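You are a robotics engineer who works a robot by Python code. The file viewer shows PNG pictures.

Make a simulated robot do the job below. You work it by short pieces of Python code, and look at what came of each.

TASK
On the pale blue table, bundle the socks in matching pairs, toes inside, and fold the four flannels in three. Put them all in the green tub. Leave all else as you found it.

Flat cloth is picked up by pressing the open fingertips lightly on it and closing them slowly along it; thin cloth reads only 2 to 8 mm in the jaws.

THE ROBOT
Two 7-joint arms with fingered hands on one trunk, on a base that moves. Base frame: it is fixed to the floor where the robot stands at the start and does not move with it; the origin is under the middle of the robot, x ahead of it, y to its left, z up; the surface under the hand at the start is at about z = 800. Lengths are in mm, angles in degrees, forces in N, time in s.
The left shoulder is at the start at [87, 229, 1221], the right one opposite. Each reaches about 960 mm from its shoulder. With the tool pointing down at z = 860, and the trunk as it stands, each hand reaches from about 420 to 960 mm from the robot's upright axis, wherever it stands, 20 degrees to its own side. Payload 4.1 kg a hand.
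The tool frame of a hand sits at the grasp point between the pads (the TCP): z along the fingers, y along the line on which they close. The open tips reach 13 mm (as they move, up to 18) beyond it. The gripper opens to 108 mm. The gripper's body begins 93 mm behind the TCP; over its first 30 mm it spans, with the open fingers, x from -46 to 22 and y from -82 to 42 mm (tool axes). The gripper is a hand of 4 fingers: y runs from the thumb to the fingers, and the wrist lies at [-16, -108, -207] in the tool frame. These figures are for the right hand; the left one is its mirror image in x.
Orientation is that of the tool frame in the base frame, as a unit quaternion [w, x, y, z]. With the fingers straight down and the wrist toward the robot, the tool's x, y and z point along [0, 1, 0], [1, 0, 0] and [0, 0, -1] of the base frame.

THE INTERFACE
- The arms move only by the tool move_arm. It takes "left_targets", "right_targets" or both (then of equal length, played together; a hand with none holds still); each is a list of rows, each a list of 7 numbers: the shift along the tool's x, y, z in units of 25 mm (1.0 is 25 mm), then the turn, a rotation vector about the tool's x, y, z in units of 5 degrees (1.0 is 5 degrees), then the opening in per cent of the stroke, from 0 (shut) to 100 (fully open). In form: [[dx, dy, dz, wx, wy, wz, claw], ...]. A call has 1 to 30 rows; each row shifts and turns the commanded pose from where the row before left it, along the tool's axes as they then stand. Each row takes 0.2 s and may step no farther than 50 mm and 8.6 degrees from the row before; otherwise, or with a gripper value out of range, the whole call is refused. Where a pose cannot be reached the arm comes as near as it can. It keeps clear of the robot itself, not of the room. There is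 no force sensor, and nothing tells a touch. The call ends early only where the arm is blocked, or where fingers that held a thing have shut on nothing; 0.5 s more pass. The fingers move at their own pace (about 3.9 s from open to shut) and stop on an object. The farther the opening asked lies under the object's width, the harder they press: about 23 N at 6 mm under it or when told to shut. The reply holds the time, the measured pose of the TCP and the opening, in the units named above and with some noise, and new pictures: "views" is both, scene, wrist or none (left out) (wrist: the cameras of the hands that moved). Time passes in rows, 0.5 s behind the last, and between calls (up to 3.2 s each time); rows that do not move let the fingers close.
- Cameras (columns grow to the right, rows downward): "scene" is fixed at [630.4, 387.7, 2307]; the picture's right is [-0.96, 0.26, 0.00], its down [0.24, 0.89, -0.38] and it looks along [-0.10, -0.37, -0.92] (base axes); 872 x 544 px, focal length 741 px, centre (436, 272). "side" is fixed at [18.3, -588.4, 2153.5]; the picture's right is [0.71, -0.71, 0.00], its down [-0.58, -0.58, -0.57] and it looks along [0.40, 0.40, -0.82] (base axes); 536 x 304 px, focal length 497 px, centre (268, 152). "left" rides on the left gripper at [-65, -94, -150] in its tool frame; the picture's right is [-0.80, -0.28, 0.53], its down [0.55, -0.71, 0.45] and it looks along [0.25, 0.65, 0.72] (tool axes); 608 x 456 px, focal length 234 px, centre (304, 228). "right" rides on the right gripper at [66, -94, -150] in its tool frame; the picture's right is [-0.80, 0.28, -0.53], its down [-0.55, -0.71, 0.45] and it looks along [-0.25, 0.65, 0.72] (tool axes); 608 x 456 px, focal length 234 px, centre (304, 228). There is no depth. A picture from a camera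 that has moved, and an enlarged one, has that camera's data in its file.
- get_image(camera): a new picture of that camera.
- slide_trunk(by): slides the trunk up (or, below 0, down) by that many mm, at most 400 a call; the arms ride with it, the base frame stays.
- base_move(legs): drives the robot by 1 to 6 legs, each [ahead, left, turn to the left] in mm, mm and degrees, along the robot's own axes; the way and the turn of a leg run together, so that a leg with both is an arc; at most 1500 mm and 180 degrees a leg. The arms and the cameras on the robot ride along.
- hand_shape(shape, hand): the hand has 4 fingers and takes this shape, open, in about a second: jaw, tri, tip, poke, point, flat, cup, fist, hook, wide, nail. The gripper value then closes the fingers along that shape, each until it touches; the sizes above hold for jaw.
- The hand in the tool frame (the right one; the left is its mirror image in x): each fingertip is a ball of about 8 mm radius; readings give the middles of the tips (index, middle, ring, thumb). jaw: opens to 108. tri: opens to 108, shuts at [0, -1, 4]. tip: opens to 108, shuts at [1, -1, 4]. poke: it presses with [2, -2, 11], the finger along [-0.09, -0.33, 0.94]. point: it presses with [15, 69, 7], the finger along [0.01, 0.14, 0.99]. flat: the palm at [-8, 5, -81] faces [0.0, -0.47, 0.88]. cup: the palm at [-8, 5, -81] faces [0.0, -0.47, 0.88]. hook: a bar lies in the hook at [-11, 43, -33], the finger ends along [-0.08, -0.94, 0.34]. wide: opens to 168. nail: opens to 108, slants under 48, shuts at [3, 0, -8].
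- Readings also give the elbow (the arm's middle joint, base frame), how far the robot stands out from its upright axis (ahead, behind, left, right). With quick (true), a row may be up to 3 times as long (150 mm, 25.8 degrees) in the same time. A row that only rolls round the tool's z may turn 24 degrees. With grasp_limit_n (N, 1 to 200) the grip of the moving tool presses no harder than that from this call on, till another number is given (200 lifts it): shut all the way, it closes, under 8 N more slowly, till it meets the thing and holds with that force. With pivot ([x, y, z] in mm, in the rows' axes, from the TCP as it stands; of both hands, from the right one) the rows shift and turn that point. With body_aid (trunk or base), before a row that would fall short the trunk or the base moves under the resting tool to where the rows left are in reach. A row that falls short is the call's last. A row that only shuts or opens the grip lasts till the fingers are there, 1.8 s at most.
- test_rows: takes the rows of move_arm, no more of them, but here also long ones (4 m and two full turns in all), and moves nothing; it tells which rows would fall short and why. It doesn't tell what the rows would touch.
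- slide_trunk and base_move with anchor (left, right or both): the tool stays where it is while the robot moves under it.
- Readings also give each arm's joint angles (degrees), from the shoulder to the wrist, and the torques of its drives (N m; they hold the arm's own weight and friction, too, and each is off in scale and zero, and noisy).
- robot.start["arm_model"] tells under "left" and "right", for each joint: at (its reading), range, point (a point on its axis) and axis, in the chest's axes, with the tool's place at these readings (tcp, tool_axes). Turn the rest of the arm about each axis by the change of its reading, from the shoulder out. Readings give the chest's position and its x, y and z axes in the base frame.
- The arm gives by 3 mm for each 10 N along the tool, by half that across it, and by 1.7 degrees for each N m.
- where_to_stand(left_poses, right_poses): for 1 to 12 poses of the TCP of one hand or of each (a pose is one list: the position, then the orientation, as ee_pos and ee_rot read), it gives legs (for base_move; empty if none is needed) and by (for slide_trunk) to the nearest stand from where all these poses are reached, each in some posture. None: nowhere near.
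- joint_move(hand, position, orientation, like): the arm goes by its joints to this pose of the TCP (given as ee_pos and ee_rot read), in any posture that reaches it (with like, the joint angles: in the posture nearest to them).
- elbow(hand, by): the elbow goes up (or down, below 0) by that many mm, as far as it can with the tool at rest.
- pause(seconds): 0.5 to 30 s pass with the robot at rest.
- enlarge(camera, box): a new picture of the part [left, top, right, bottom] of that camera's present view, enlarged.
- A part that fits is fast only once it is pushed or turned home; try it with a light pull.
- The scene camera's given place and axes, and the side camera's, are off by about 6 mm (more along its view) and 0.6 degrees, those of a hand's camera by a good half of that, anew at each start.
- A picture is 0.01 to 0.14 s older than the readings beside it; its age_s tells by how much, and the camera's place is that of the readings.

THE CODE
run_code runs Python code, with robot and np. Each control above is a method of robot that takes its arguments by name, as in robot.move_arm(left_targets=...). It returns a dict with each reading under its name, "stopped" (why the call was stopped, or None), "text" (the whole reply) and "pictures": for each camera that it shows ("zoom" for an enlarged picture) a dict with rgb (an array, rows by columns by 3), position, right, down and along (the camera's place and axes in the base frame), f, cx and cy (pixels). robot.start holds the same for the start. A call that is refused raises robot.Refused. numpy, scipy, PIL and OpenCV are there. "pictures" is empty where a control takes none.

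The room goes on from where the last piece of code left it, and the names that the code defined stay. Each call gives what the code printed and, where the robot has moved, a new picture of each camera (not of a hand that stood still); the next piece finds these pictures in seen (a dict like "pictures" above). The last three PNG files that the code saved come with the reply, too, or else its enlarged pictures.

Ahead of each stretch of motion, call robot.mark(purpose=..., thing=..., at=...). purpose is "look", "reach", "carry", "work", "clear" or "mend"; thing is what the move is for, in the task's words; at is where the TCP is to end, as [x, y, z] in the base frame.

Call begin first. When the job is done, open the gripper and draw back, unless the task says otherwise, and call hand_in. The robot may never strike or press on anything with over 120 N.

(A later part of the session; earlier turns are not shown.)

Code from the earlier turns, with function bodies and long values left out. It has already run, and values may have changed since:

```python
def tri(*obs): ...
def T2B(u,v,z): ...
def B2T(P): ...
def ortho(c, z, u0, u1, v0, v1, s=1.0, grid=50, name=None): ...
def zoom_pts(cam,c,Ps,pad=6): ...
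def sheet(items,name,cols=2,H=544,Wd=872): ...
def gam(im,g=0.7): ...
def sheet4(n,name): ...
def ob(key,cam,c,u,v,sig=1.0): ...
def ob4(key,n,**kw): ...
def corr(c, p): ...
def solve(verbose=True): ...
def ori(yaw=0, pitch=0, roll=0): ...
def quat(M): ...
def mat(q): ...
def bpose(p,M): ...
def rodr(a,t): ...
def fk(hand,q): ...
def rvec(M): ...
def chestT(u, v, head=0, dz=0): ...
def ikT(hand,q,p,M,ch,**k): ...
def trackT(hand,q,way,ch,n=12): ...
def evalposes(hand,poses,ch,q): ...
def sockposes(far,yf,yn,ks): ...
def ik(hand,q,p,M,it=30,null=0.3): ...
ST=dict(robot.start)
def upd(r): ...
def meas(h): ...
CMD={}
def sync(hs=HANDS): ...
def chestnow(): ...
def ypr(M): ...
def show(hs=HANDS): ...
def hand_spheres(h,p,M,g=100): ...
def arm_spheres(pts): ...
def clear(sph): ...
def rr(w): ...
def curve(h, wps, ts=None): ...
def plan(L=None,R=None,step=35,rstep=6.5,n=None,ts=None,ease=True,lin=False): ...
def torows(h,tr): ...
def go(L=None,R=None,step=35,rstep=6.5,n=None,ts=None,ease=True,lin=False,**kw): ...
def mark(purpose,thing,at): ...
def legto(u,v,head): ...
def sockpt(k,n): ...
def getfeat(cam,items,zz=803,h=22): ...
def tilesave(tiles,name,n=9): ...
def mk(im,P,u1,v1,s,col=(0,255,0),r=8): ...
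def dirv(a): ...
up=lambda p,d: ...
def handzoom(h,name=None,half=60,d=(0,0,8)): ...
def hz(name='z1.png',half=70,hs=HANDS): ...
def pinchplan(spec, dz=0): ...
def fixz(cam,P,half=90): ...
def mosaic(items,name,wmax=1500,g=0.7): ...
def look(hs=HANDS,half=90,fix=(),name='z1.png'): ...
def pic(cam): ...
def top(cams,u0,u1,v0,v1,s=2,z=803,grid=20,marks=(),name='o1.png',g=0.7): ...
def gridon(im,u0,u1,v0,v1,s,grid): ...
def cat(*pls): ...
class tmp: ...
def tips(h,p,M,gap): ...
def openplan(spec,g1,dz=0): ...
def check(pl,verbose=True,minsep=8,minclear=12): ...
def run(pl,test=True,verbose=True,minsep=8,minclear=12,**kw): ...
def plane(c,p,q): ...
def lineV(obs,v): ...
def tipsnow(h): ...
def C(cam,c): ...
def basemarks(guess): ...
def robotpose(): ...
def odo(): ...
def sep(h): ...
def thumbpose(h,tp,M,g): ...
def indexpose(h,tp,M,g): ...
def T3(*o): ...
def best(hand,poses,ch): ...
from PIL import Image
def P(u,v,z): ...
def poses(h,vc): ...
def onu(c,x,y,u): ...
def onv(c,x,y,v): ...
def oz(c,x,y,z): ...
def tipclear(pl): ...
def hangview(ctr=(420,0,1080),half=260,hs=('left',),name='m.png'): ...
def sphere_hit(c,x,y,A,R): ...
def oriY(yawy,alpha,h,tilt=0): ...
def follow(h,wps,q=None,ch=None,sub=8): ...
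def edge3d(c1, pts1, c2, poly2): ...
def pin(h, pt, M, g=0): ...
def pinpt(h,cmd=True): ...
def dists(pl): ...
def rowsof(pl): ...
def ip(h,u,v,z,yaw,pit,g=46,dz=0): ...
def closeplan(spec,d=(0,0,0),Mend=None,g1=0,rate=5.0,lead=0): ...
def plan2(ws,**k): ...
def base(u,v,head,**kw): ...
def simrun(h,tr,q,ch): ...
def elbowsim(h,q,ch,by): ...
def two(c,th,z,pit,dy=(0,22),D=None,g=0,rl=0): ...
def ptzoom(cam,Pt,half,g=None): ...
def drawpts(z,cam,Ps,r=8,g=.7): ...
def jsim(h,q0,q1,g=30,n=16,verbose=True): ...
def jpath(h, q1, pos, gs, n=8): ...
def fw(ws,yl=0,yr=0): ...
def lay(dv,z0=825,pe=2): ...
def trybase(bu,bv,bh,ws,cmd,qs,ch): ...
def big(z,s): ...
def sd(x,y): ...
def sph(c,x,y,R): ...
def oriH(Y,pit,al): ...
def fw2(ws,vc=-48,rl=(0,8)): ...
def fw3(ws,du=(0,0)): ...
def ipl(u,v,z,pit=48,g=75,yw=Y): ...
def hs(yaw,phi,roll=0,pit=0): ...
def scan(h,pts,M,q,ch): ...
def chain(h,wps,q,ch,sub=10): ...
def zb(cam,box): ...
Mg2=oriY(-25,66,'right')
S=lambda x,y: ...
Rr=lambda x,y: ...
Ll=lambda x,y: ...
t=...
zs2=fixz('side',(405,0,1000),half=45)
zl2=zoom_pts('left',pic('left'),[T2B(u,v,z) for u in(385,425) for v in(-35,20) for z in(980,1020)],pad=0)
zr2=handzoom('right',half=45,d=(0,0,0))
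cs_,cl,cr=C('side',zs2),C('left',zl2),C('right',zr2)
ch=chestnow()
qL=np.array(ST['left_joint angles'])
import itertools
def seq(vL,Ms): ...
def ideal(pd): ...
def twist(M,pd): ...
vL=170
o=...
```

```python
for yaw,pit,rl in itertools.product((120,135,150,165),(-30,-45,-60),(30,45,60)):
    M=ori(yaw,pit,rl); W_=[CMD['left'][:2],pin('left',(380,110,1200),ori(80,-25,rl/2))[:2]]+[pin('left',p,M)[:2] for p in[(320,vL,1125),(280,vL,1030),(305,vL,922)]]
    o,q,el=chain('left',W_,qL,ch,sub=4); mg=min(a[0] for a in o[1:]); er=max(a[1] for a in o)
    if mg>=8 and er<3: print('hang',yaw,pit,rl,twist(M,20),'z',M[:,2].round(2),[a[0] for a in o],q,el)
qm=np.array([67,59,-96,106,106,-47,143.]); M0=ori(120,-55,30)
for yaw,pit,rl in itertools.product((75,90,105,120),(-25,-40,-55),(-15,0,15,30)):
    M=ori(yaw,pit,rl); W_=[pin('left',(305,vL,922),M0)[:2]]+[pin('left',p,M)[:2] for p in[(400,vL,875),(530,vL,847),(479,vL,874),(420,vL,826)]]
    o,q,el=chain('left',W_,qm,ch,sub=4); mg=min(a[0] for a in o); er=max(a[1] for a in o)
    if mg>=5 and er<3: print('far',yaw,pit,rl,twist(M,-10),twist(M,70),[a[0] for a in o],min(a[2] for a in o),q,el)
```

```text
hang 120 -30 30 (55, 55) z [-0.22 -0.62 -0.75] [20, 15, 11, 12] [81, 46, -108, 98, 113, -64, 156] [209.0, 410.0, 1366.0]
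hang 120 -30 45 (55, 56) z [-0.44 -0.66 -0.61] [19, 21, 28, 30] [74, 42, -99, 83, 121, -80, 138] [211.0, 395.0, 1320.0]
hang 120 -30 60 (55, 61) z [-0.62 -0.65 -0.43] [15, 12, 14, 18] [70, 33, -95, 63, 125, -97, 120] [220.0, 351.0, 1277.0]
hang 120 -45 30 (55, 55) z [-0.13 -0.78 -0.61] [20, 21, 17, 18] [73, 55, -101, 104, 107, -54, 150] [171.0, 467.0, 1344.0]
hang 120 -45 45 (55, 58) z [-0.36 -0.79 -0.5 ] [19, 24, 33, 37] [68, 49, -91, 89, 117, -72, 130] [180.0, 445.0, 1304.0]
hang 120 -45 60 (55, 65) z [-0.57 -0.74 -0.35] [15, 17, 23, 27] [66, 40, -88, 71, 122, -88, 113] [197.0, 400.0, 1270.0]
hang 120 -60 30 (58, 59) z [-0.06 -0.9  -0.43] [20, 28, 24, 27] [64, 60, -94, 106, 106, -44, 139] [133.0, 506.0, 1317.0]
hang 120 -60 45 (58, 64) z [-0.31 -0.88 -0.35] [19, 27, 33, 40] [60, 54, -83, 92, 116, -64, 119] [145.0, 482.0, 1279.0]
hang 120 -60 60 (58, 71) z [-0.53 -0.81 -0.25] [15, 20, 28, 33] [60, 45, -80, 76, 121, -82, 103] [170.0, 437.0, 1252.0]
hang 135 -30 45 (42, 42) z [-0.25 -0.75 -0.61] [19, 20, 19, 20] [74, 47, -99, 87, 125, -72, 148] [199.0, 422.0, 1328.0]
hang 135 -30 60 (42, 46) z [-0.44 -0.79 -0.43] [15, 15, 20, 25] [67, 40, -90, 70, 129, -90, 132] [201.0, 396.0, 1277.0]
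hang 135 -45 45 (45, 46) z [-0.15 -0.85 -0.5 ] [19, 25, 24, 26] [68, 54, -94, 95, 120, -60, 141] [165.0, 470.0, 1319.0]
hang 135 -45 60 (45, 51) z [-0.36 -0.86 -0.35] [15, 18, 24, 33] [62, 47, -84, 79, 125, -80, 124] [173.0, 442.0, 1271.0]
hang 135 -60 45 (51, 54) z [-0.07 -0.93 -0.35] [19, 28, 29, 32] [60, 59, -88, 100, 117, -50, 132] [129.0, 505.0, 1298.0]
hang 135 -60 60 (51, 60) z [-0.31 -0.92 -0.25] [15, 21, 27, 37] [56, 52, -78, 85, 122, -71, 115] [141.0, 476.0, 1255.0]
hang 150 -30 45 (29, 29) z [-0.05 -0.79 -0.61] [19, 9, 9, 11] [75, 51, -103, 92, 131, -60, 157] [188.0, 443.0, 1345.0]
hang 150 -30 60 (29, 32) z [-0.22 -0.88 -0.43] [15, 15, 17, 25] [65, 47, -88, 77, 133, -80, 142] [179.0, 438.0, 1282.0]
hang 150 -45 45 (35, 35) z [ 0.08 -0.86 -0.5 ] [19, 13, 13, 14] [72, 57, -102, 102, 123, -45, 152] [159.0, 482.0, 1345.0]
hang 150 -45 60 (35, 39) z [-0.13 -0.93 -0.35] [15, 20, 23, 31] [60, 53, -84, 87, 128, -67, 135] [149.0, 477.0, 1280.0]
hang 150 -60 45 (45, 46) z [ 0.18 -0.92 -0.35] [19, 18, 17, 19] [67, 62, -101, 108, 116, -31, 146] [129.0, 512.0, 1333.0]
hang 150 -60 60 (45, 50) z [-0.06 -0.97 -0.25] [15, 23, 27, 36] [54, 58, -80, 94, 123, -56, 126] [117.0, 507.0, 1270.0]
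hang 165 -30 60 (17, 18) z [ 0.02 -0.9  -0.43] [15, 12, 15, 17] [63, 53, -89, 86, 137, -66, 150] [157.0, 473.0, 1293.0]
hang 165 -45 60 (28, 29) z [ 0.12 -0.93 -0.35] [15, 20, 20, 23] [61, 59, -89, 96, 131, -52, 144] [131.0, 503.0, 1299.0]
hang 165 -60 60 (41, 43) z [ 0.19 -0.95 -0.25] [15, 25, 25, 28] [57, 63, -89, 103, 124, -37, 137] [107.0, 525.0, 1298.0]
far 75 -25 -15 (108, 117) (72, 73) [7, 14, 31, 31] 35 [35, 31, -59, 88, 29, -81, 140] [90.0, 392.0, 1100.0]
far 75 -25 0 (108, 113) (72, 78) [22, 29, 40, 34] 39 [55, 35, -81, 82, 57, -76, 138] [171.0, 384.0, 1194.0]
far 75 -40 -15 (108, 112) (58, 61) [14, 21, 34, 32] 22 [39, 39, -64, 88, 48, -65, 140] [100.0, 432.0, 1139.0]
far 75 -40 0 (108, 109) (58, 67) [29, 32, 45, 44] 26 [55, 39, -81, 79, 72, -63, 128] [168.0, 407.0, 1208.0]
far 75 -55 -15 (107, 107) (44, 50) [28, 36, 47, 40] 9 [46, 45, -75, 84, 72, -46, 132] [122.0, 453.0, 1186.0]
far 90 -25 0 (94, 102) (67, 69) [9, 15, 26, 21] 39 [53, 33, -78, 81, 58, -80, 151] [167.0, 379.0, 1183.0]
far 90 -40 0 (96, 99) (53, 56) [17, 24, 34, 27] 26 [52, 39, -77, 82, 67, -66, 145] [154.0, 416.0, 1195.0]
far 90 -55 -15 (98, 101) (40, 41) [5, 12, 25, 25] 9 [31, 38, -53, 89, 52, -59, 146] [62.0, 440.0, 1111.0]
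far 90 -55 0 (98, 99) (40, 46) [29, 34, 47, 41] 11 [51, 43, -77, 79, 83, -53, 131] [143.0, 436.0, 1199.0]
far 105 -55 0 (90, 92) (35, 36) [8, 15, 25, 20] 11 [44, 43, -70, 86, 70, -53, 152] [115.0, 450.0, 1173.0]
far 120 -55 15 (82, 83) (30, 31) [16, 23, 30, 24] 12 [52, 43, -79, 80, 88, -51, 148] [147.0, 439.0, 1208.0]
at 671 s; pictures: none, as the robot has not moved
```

```python
vL=162
Mh=ori(150,-35,55)
pre=[CMD['left'][:2]]+[pin('left',p,M)[:2] for p,M in[((400,75,1240),ori(100,-22,22)),((345,135,1180),ori(135,-32,42)),((296,vL-6,1118),Mh),((274,vL,1065),Mh),((268,vL,995),Mh),((302,vL,922),Mh)]]
o,qm,el=chain('left',pre,qL,ch,sub=8); print(o,qm,el)
for Mm,Mf,Me in[((135,-42,38),(105,-42,8),(110,-48,12)),((135,-42,38),(112,-45,14),(120,-50,20)),((135,-42,38),(100,-40,6),(120,-45,25)),((130,-42,35),(95,-40,3),(100,-42,8))]:
    W_=[pre[-1]]+[pin('left',p,ori(*M))[:2] for p,M in[((400,vL,875),Mm),((530,vL,847),Mf),((513,vL,866),Mf),((479,vL,874),Mf),((443,vL,858),Me),((420,vL,826),Me)]]
    print(Mm,Mf,Me,twist(ori(*Mf),36),twist(ori(*Me),60),*chain('left',W_,np.array(qm,float),ch,sub=6))
```

```text
[(18, 0, 151), (17, 0, 100), (16, 0, 98), (18, 0, 123), (18, 0, 147), (21, 0, 116)] [65, 51, -89, 88, 128, -69, 147] [167.0, 460.0, 1294.0]
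(135, -42, 38) (105, -42, 8) (110, -48, 12) (57, 57) (41, 42) [(25, 0, 70), (32, 0, 46), (36, 0, 49), (29, 0, 56), (28, 0, 51), (28, 0, 19)] [47, 37, -67, 77, 76, -68, 144] [141.0, 413.0, 1170.0]
(135, -42, 38) (112, -45, 14) (120, -50, 20) (51, 51) (35, 36) [(25, 0, 70), (22, 7, 43), (0, 5, 46), (10, 0, 54), (8, 0, 49), (6, 0, 17)] [65, -17, 94, 50, -56, -85, 77] [171.0, 102.0, 1180.0]
(135, -42, 38) (100, -40, 6) (120, -45, 25) (61, 61) (38, 41) [(25, 0, 70), (33, 0, 48), (38, 0, 51), (31, 0, 55), (32, 0, 53), (34, 0, 21)] [53, 34, -71, 66, 90, -73, 138] [169.0, 384.0, 1190.0]
(130, -42, 35) (95, -40, 3) (100, -42, 8) (64, 64) (50, 52) [(25, 0, 71), (33, 0, 47), (41, 0, 51), (33, 0, 60), (31, 0, 57), (30, 0, 25)] [49, 35, -68, 77, 70, -73, 142] [150.0, 399.0, 1171.0]
at 671 s; pictures: none, as the robot has not moved
```

```python
vc=30
Lw=[pin('left',p,M) for p,M in[((415,55,1250),ori(80,-12,12)),((390,80,1232),ori(108,-25,25)),((345,122,1182),ori(135,-32,42)),((300,vc+122,1122),Mh)]]
Rw=[pin('right',p,M) for p,M in[((372,-28,1022),oriY(-18,62,'right')),((350,-52,1042),oriY(-10,52,'right',8)),((322,-75,1082),oriY(-3,30,'right',22)),((300,vc-122,1122),ori(0,36,8))]]
pl=plan(L=Lw,R=Rw,step=18,rstep=6); print(np.round(dists(pl)))
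mark('work','beige flannel',(300,vc,1122))
run(pl); show(); print(sep('left'),sep('right'))
cs=hangview(ctr=(320,vc,980),half=240,hs=('left','right'))
```

```text
[262 259 256 253 250 247 245 243 240 238 235 232 227 223 222 222 225 229
 235 241 244]
left 21 rows; clearance (99, 'shelf', 16) joint margin 8 err 0 q [88, 63, -94, 102, 144, -73, 154]
right 21 rows; clearance (187, 'table', 0) joint margin 5 err 0 q [27, 39, -64, 139, -29, -88, 78]
arms apart 211 at 0 | every row is in reach 
left at [ 299.1  152.3 1125. ] ypr [110.9 -58.5  25.4] err [-0.6 -2.5  0.6] gap 0.0 q [88, 62, -94, 103, 144, -72, 156] elbow [ 160.  480. 1445.]
right at [ 298.2  -96.7 1125.3] ypr [ 5.  36.5  5.5] err [ 0.2 -3.2  0.6] gap 0.0 q [31, 45, -70, 141, -29, -88, 86] elbow [  63. -468. 1125.]
t 675.7 chest [-217.    6. 1361.] head 0.9 stopped None
11.2 16.2
[(0, 0), (872, 0), (0, 544), (608, 544)]
at 676 s; pictures: scene, right, left, side, m.png
```

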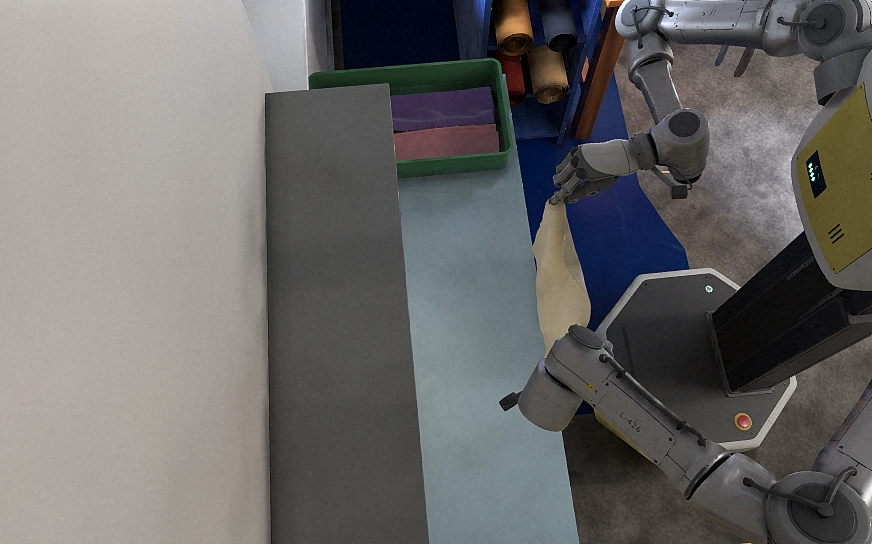

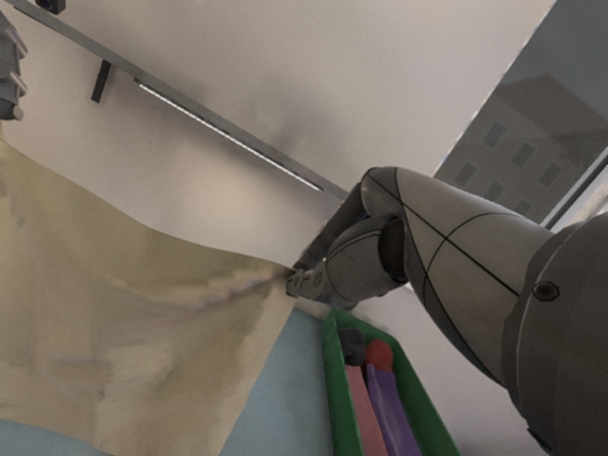

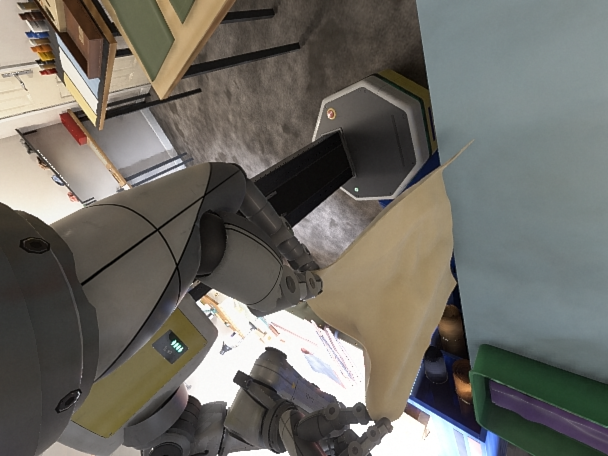

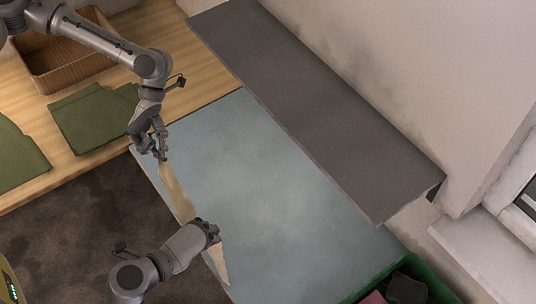

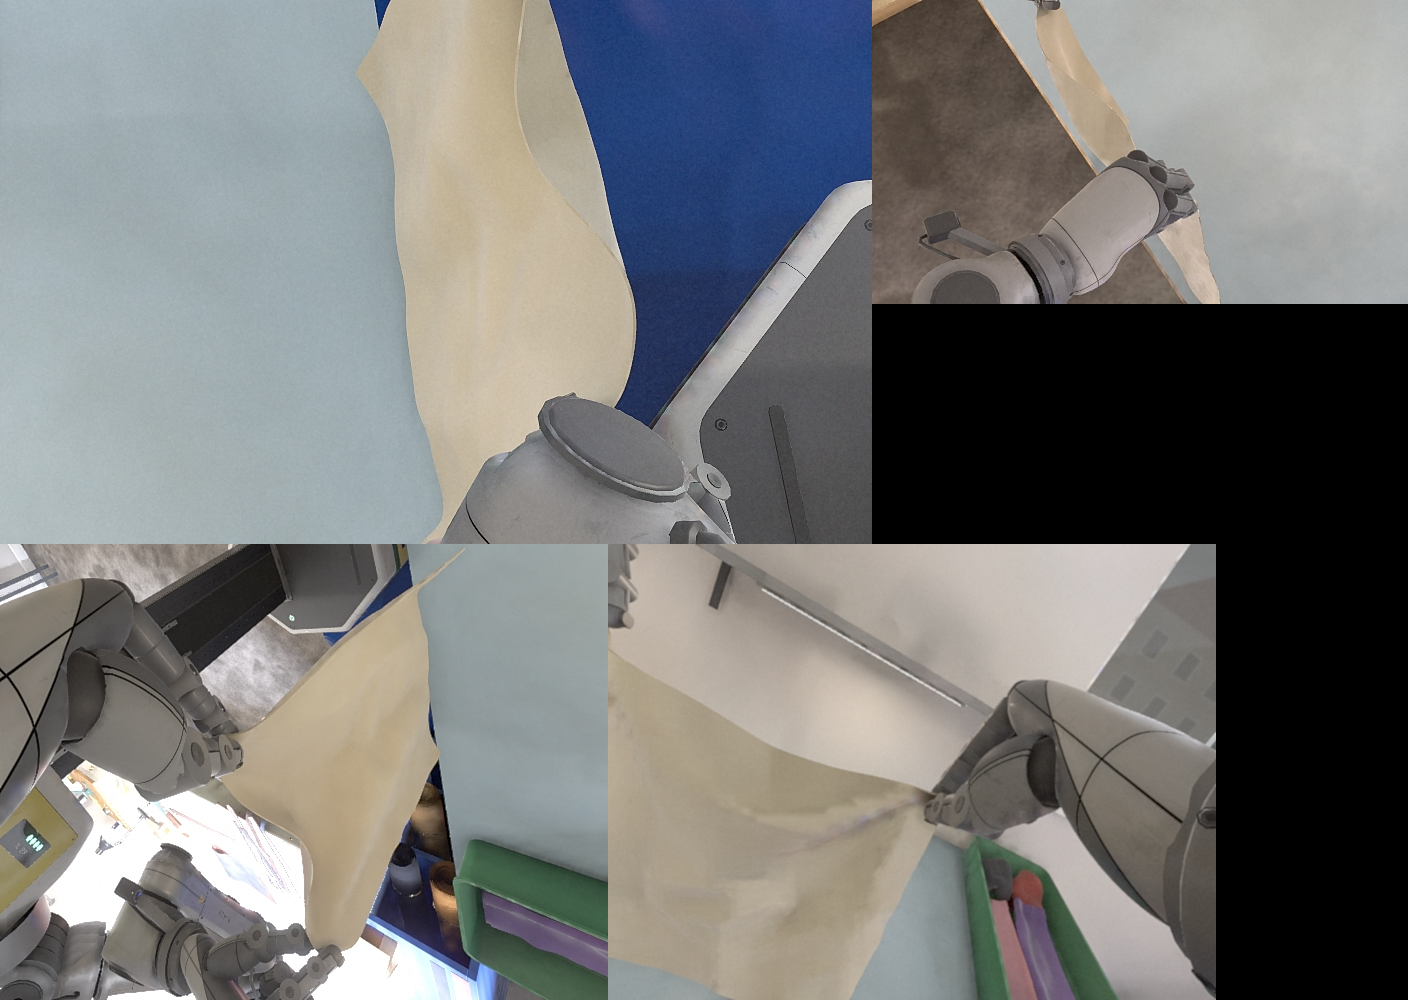

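```python
zl=zb('left',[380,110,540,230]); zs=zb('side',[130,140,270,300]); zc=zb('scene',[500,190,620,440]); zr=zb('right',[0,240,300,456])
cl,cs_,cc,cr=C('left',zl),C('side',zs),C('scene',zc),C('right',zr)
o=mosaic([zl,big(zs,1.5),zc,zr],'z1.png',wmax=1500); print(o)
c0=pic('left')
for z in(845,835,825): print(z,oz(c0,472,141,z),oz(c0,443,166,z),oz(c0,453,230,z),oz(c0,456,285,z))
```

```text
[(0, 0), (608, 0), (0, 456), (872, 456)]
845 [350.3 144.1 845. ] [313.2 115.  845. ] [314.7   1.4 845. ] [ 306.9 -127.5  845. ]
835 [348.  140.9 835. ] [309.9 110.9 835. ] [311.4  -5.8 835. ] [ 303.4 -138.3  835. ]
825 [345.7 137.7 825. ] [306.7 106.9 825. ] [308.2 -13.  825. ] [ 299.9 -149.1  825. ]
at 678 s; pictures: z1.png
```

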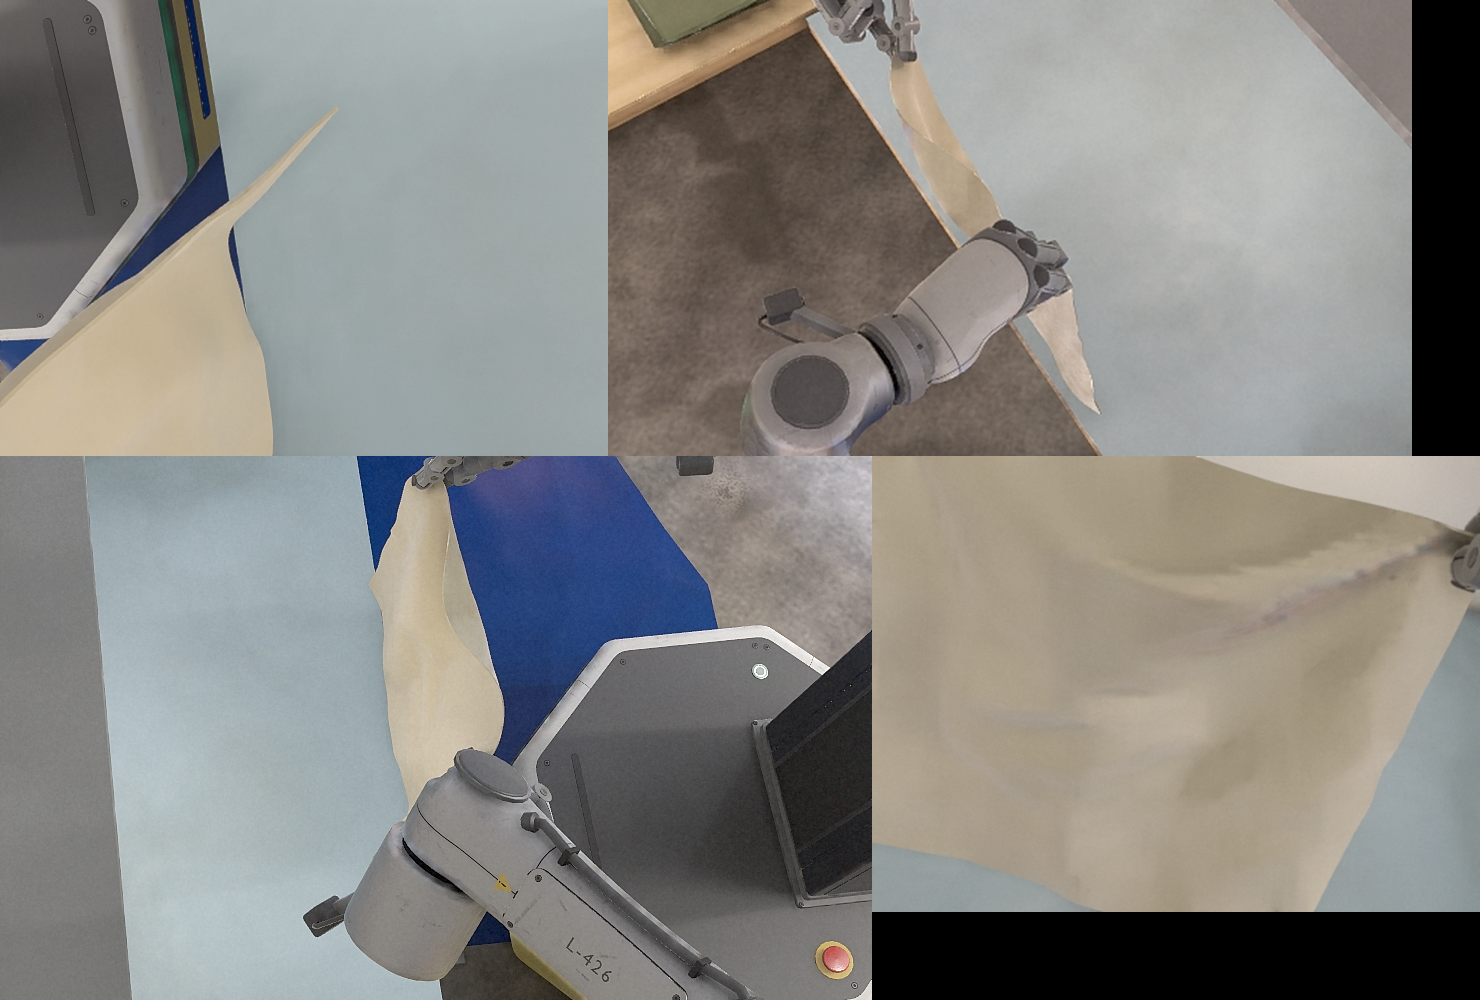

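```python
pl=plan(L=[pin('left',(250,vc+131,1100),ori(150,-35,55))],R=[pin('right',(278,vc-131,1100),ori(0,34,8))],step=16); print(np.round(dists(pl)))
run(pl); robot.pause(seconds=.6); show(); print(sep('left'),sep('right'))
c0=pic('left'); Image.fromarray(gam(c0['rgb'])).resize((1216,912)).save('z1.png')
zc=zb('scene',[490,170,640,440]); Image.fromarray(zc['rgb']).save('z2.png')
```

```text
[246 251 256 261 263]
left 5 rows; clearance (122, 'shelf', 0) joint margin 16 err 0 q [86, 68, -96, 113, 141, -67, 156]
right 5 rows; clearance (266, 'shelf', 0) joint margin 3 err 0 q [26, 43, -69, 141, -31, -89, 83]
arms apart 244 at 0 | every row is in reach 
left at [ 249.3  161.9 1102.5] ypr [110.8 -58.7  25.2] err [-0.4 -1.8  0.1] gap 0.0 q [87, 67, -96, 114, 140, -66, 158] elbow [ 138.  505. 1442.]
right at [ 276.8 -105.1 1102.8] ypr [ 4.9 34.6  5.7] err [ 0.7 -2.5  0.1] gap 0.0 q [27, 46, -71, 142, -31, -87, 86] elbow [  40. -477. 1117.]
t 679.3 chest [-218.    7. 1361.] head 0.9 stopped None
11.8 16.2
at 680 s; pictures: scene, right, left, side, z1.png, z2.png
```

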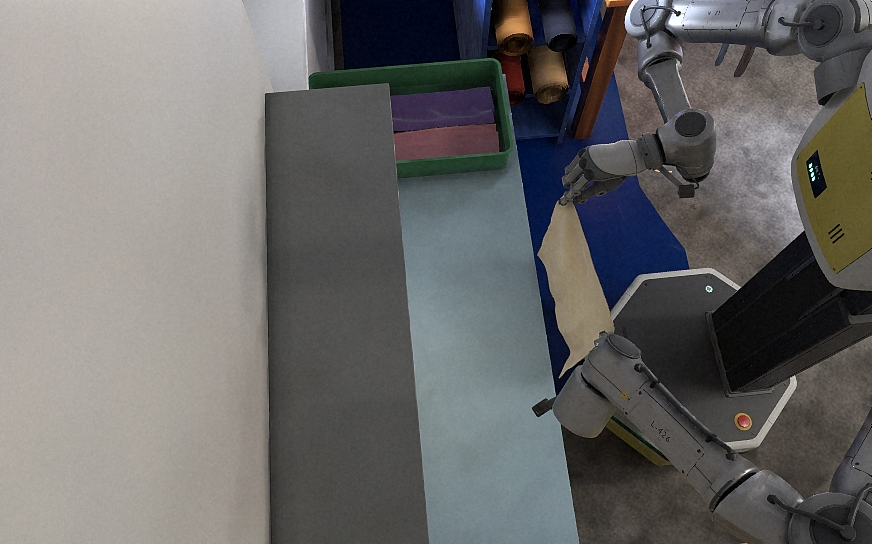

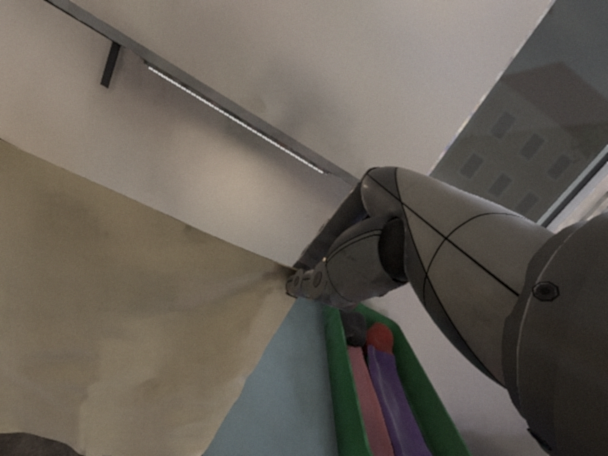

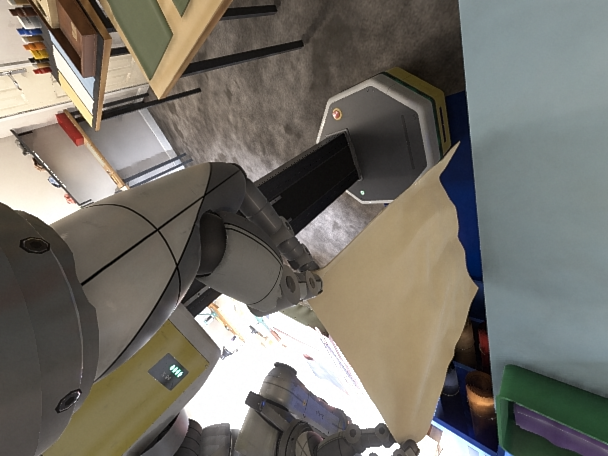

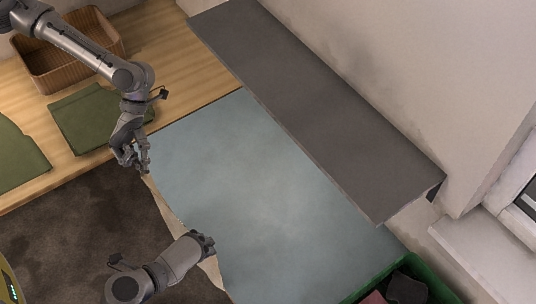

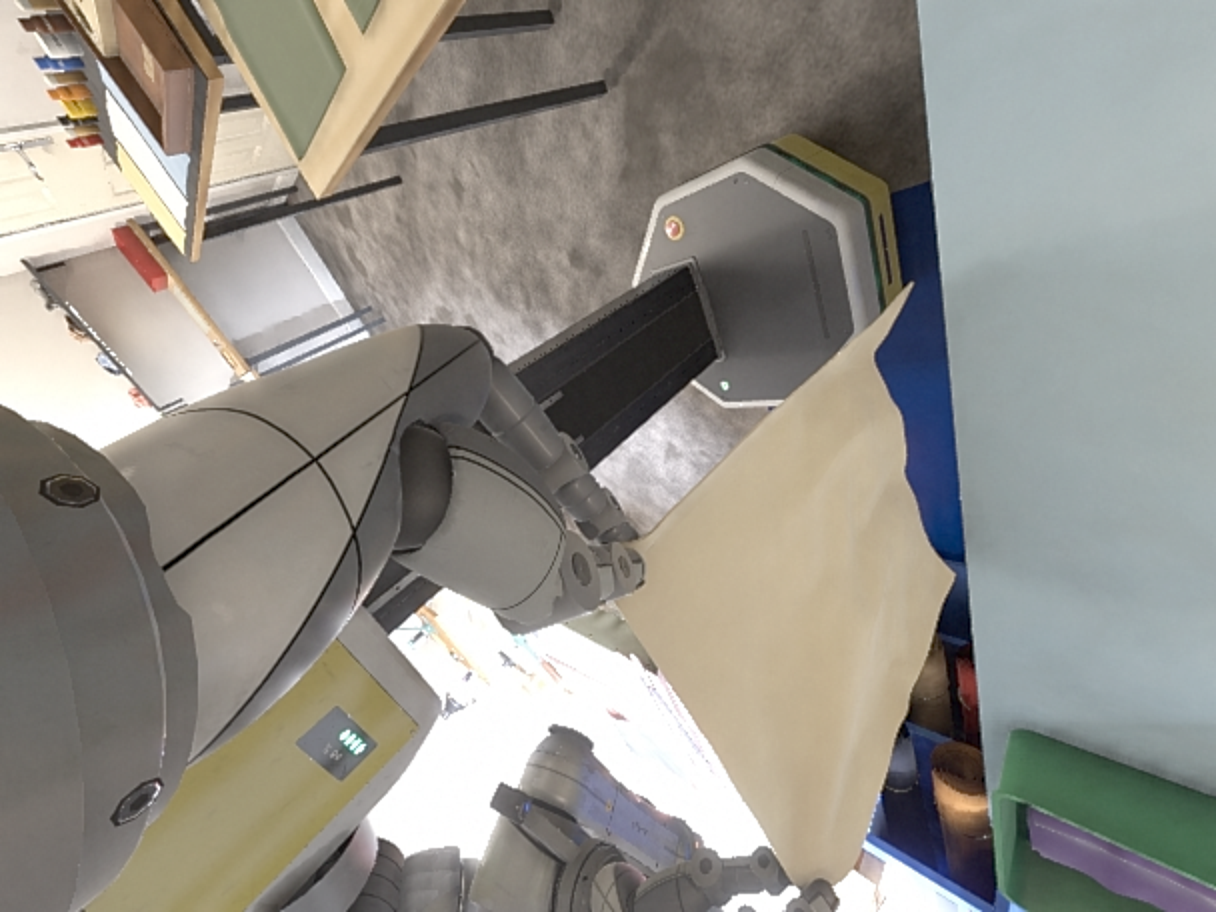

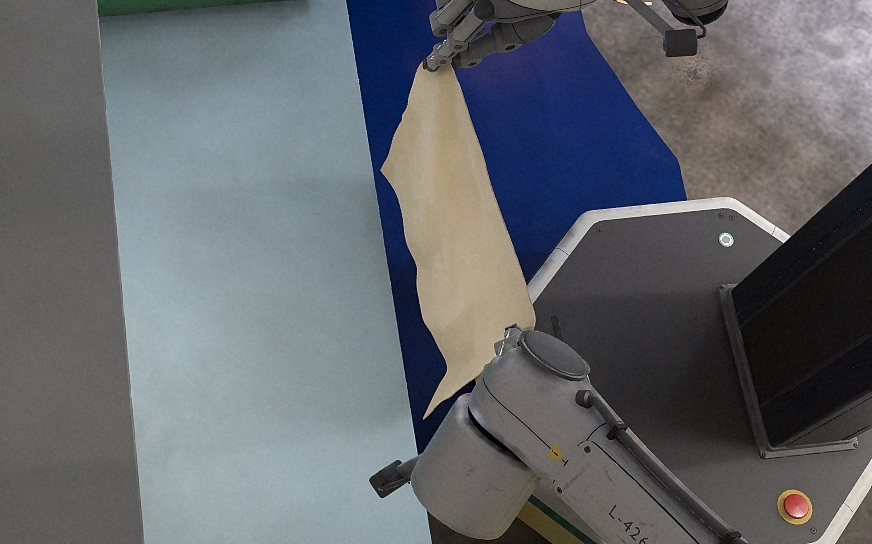

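```python
vR=vc-131
Lw=[pin('left',p,ori(*M)) for p,M in[((254,vR+262,1060),(150,-35,55)),((262,vR+263,995),(150,-35,55)),((302,vR+263,922),(145,-38,50)),((403,vR+262,878),(128,-42,32)),((543,vR+260,853),(100,-40,6))]]
Rw=[pin('right',(u,vR,z),ori(0,p,8)) for u,z,p in[(274,1060,33),(271,995,34),(302,922,36),(400,875,36),(538,847,36)]]
pl=plan(L=Lw,R=Rw,step=26,rstep=6); print(np.round(dists(pl)),tipclear(pl))
run(pl); show(); print(sep('left'),sep('right'))
ims=top(['scene','side'],240,620,vc-220,vc+220,s=2)
```

```text
[263 263 263 263 263 263 263 263 263 263 263 262 262 262 261 261 261 260
 260] {'left': (40, 'table', 18, 0), 'right': (36, 'table', 17, 1)}
left 19 rows; clearance (50, 'shelf', 18) joint margin 9 err 7 q [68, 8, -77, 11, 92, -70, 109]
right 19 rows; clearance (64, 'table', 18) joint margin 4 err 0 q [34, 25, -64, 59, -55, -35, 124]
arms apart 246 at 18 | every row is in reach 
left at [540.4 159.3 856. ] ypr [ 96.2 -40.1   3.5] err [-1.5 -1.9  0.2] gap 0.0 q [67, 15, -79, 28, 90, -70, 119] elbow [ 224.  240. 1222.]
right at [ 536.  -104.4  850.4] ypr [ 4.7 36.4  5.3] err [-0.  -1.8  0.7] gap 0.0 q [38, 28, -73, 60, -51, -39, 131] elbow [ 114. -362. 1095.]
t 687.3 chest [-216.    6. 1361.] head 0.9 stopped None
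12.1 17.3
at 687 s; pictures: scene, right, left, side, o1.png
```

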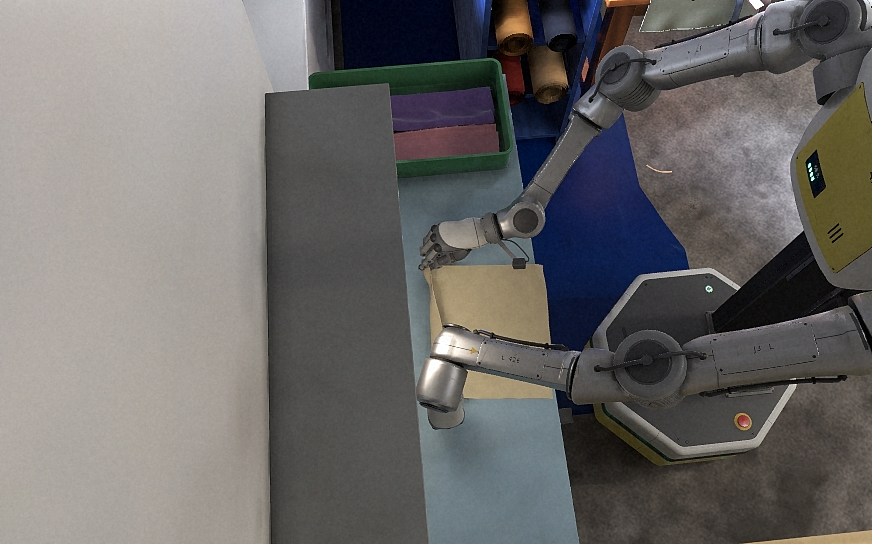

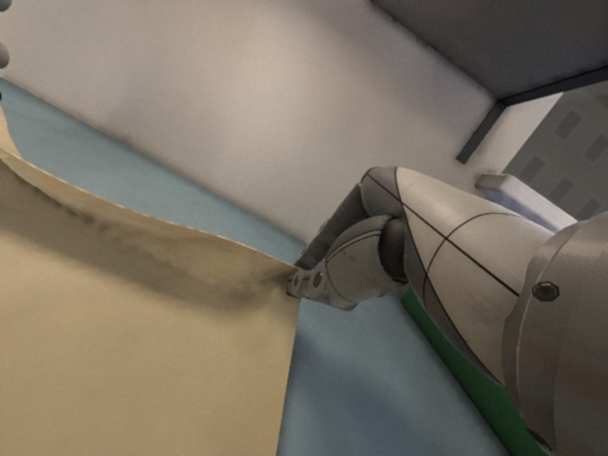

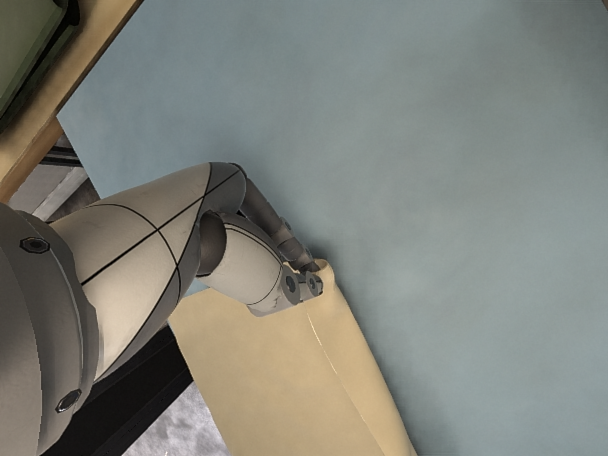

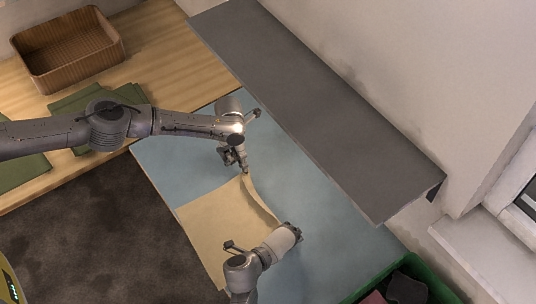

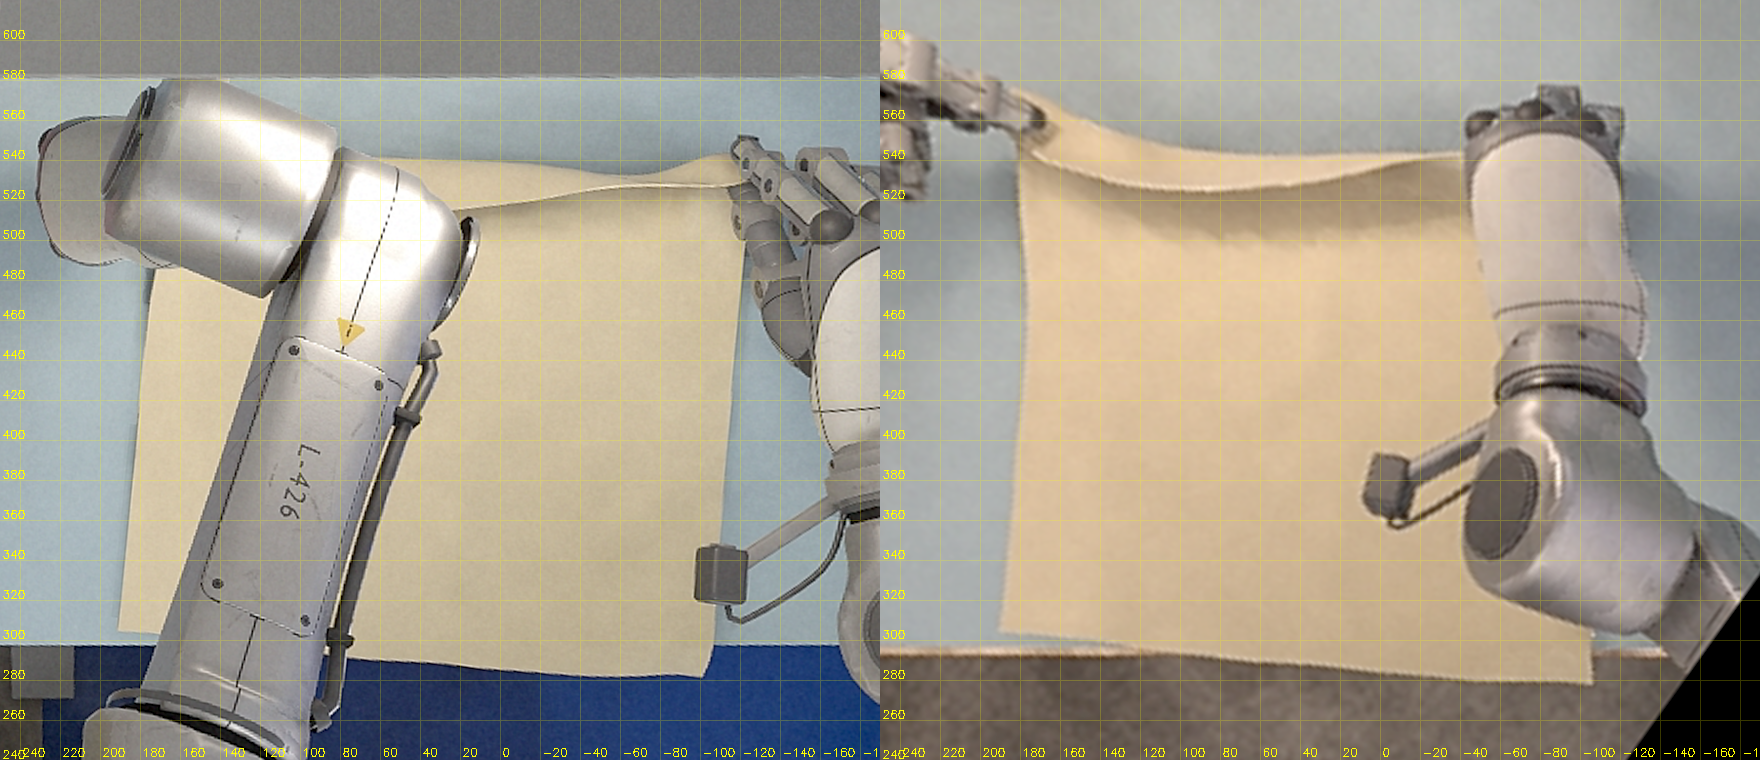

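```python
Lw=[pin('left',p,ori(*M)) for p,M in[((528,160,871),(101,-41,7)),((492,161,879),(104,-43,9)),((454,162,862),(107,-45,11)),((428,163,827),(108,-45,12))]]
Rw=[pin('right',p,ori(y,36,8)) for p,y in[((517,-101,866),-1),((476,-100,875),-2),((436,-99,858),-4),((408,-98,823),-5)]]
pl=plan(L=Lw,R=Rw,step=20,rstep=6); print(np.round(dists(pl)),tipclear(pl))
mark('work','beige flannel',(418,32,825))
run(pl); show(); print(sep('left'),sep('right'),tipsnow('left').round())
ims=top(['scene','side'],240,560,vc-200,vc+220,s=2,z=808)
look(half=110)
```

```text
[260 261 262 262 262 262 262 262 262 262] {'left': (14, 'table', 9, 0), 'right': (12, 'table', 9, 1)}
left 10 rows; clearance (23, 'table', 9) joint margin 28 err 0 q [55, 38, -79, 75, 83, -64, 144]
right 10 rows; clearance (40, 'table', 9) joint margin 45 err 0 q [23, 29, -70, 79, -54, -54, 119]
arms apart 246 at 9 | every row is in reach 
left at [426.2 163.2 829.8] ypr [ 99.2 -46.    5.9] err [-0.7 -2.2  0.2] gap 0.0 q [56, 38, -80, 76, 83, -64, 146] elbow [ 177.  400. 1209.]
right at [ 405.6 -101.4  826.3] ypr [-0.1 36.8  5.4] err [-0.4 -2.   0.6] gap 0.0 q [25, 31, -75, 79, -52, -57, 124] elbow [  39. -395. 1058.]
t 690.0 chest [-217.    6. 1361.] head 0.9 stopped None
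12.1 17.3 [[431. 161. 827.]
 [417. 206. 877.]
 [400. 206. 885.]
 [430. 153. 836.]]
at 690 s; pictures: scene, right, left, side, o1.png, z1.png
```

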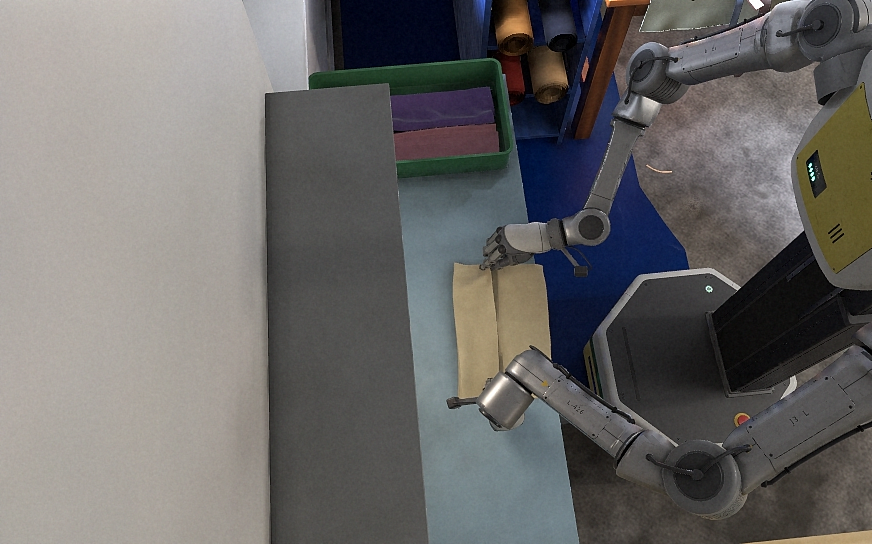

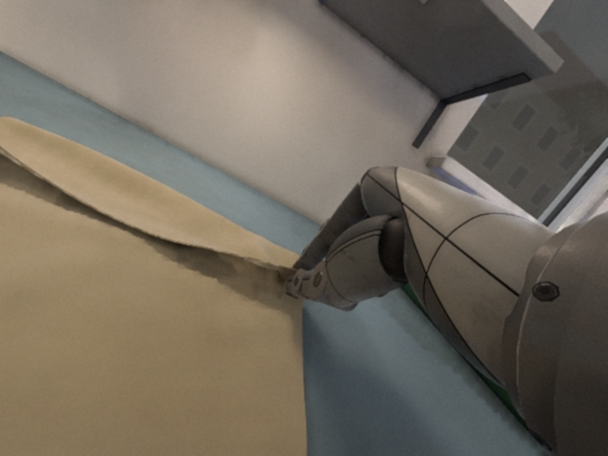

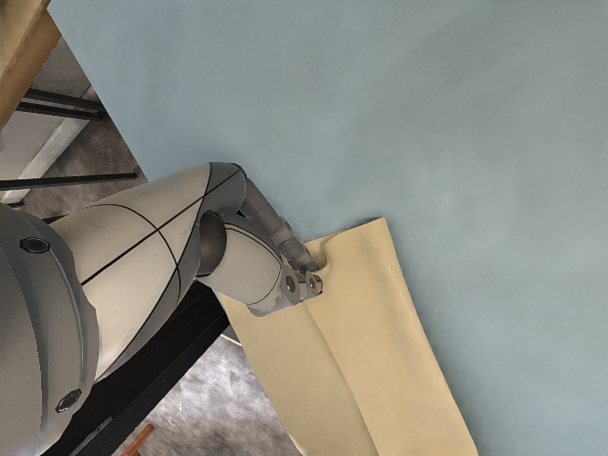

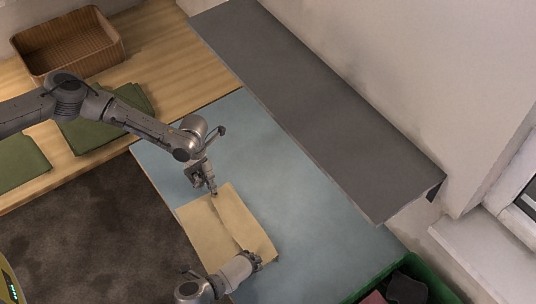

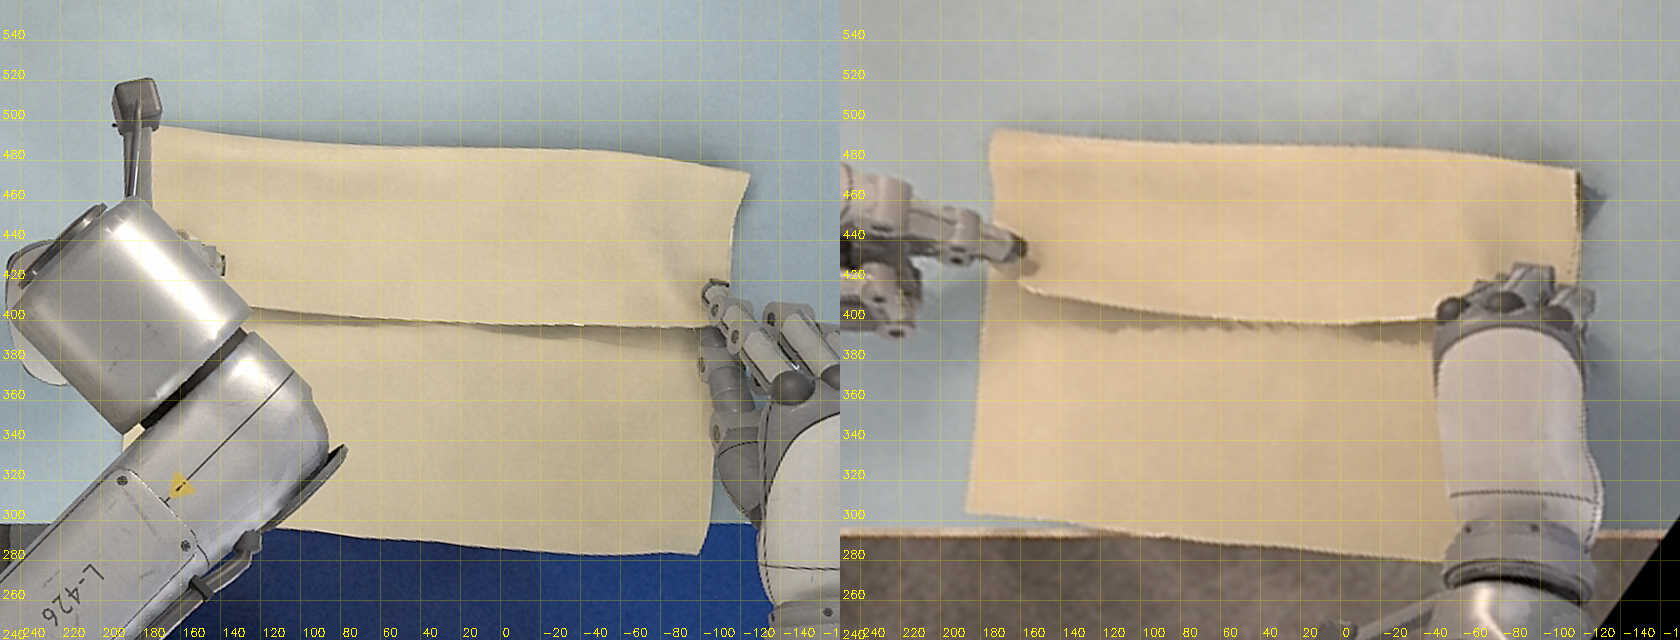

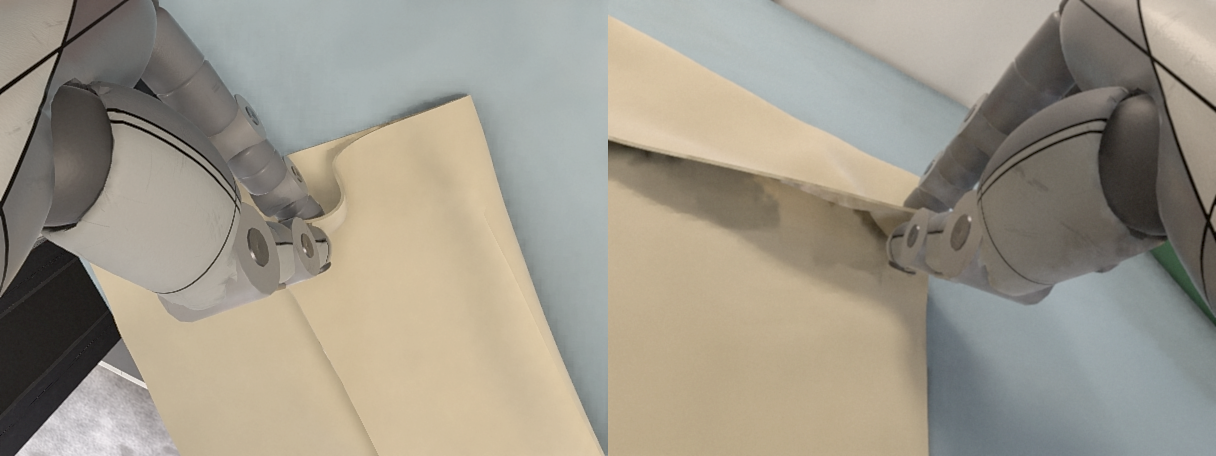

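```python
Ml=CMD['left'][1]
with tmp() as t:
    t.add(closeplan({'left':'index','right':'thumb'},d={'left':(-2,5,-3),'right':(-7,0,-2)},g1=18,rate=6))
    pL,pR=CMD['left'][0].copy(),CMD['right'][0].copy(); MR=CMD['right'][1]
    t.add(plan(L=[(pL+[-2,16,3],Ml,22),(pL+[-10,42,22],Ml,26)],R=[(pR+[-18,0,3],MR,22),(pR+[-48,0,14],MR,26)],step=14,ease=False))
plA=t.pl; print(tipclear(plA)); mark('clear','beige flannel',(360,-98,840)); run(plA); show()
ims=top(['scene','side'],240,560,vc-200,vc+220,s=2,z=808)
```

```text
{'left': (10, 'table', 0, 0), 'right': (8, 'table', 0, 1)}
left 7 rows; clearance (21, 'table', 0) joint margin 27 err 0 q [55, 44, -77, 81, 84, -66, 144]
right 7 rows; clearance (38, 'table', 0) joint margin 50 err 0 q [19, 32, -72, 89, -53, -60, 116]
arms apart 243 at 2 | every row is in reach 
left at [416.7 204.1 854.8] ypr [ 99.3 -46.1   5.9] err [-0.  -2.4  0.1] gap 28.6 q [56, 44, -80, 82, 85, -64, 145] elbow [ 164.  440. 1231.]
right at [ 358.2 -101.5  843.6] ypr [-0.1 36.8  5.4] err [ 0.3 -2.2  0.7] gap 25.3 q [22, 34, -76, 89, -53, -62, 119] elbow [  14. -416. 1056.]
t 692.8 chest [-217.    6. 1361.] head 0.9 stopped None
at 693 s; pictures: scene, right, left, side, o1.png
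```

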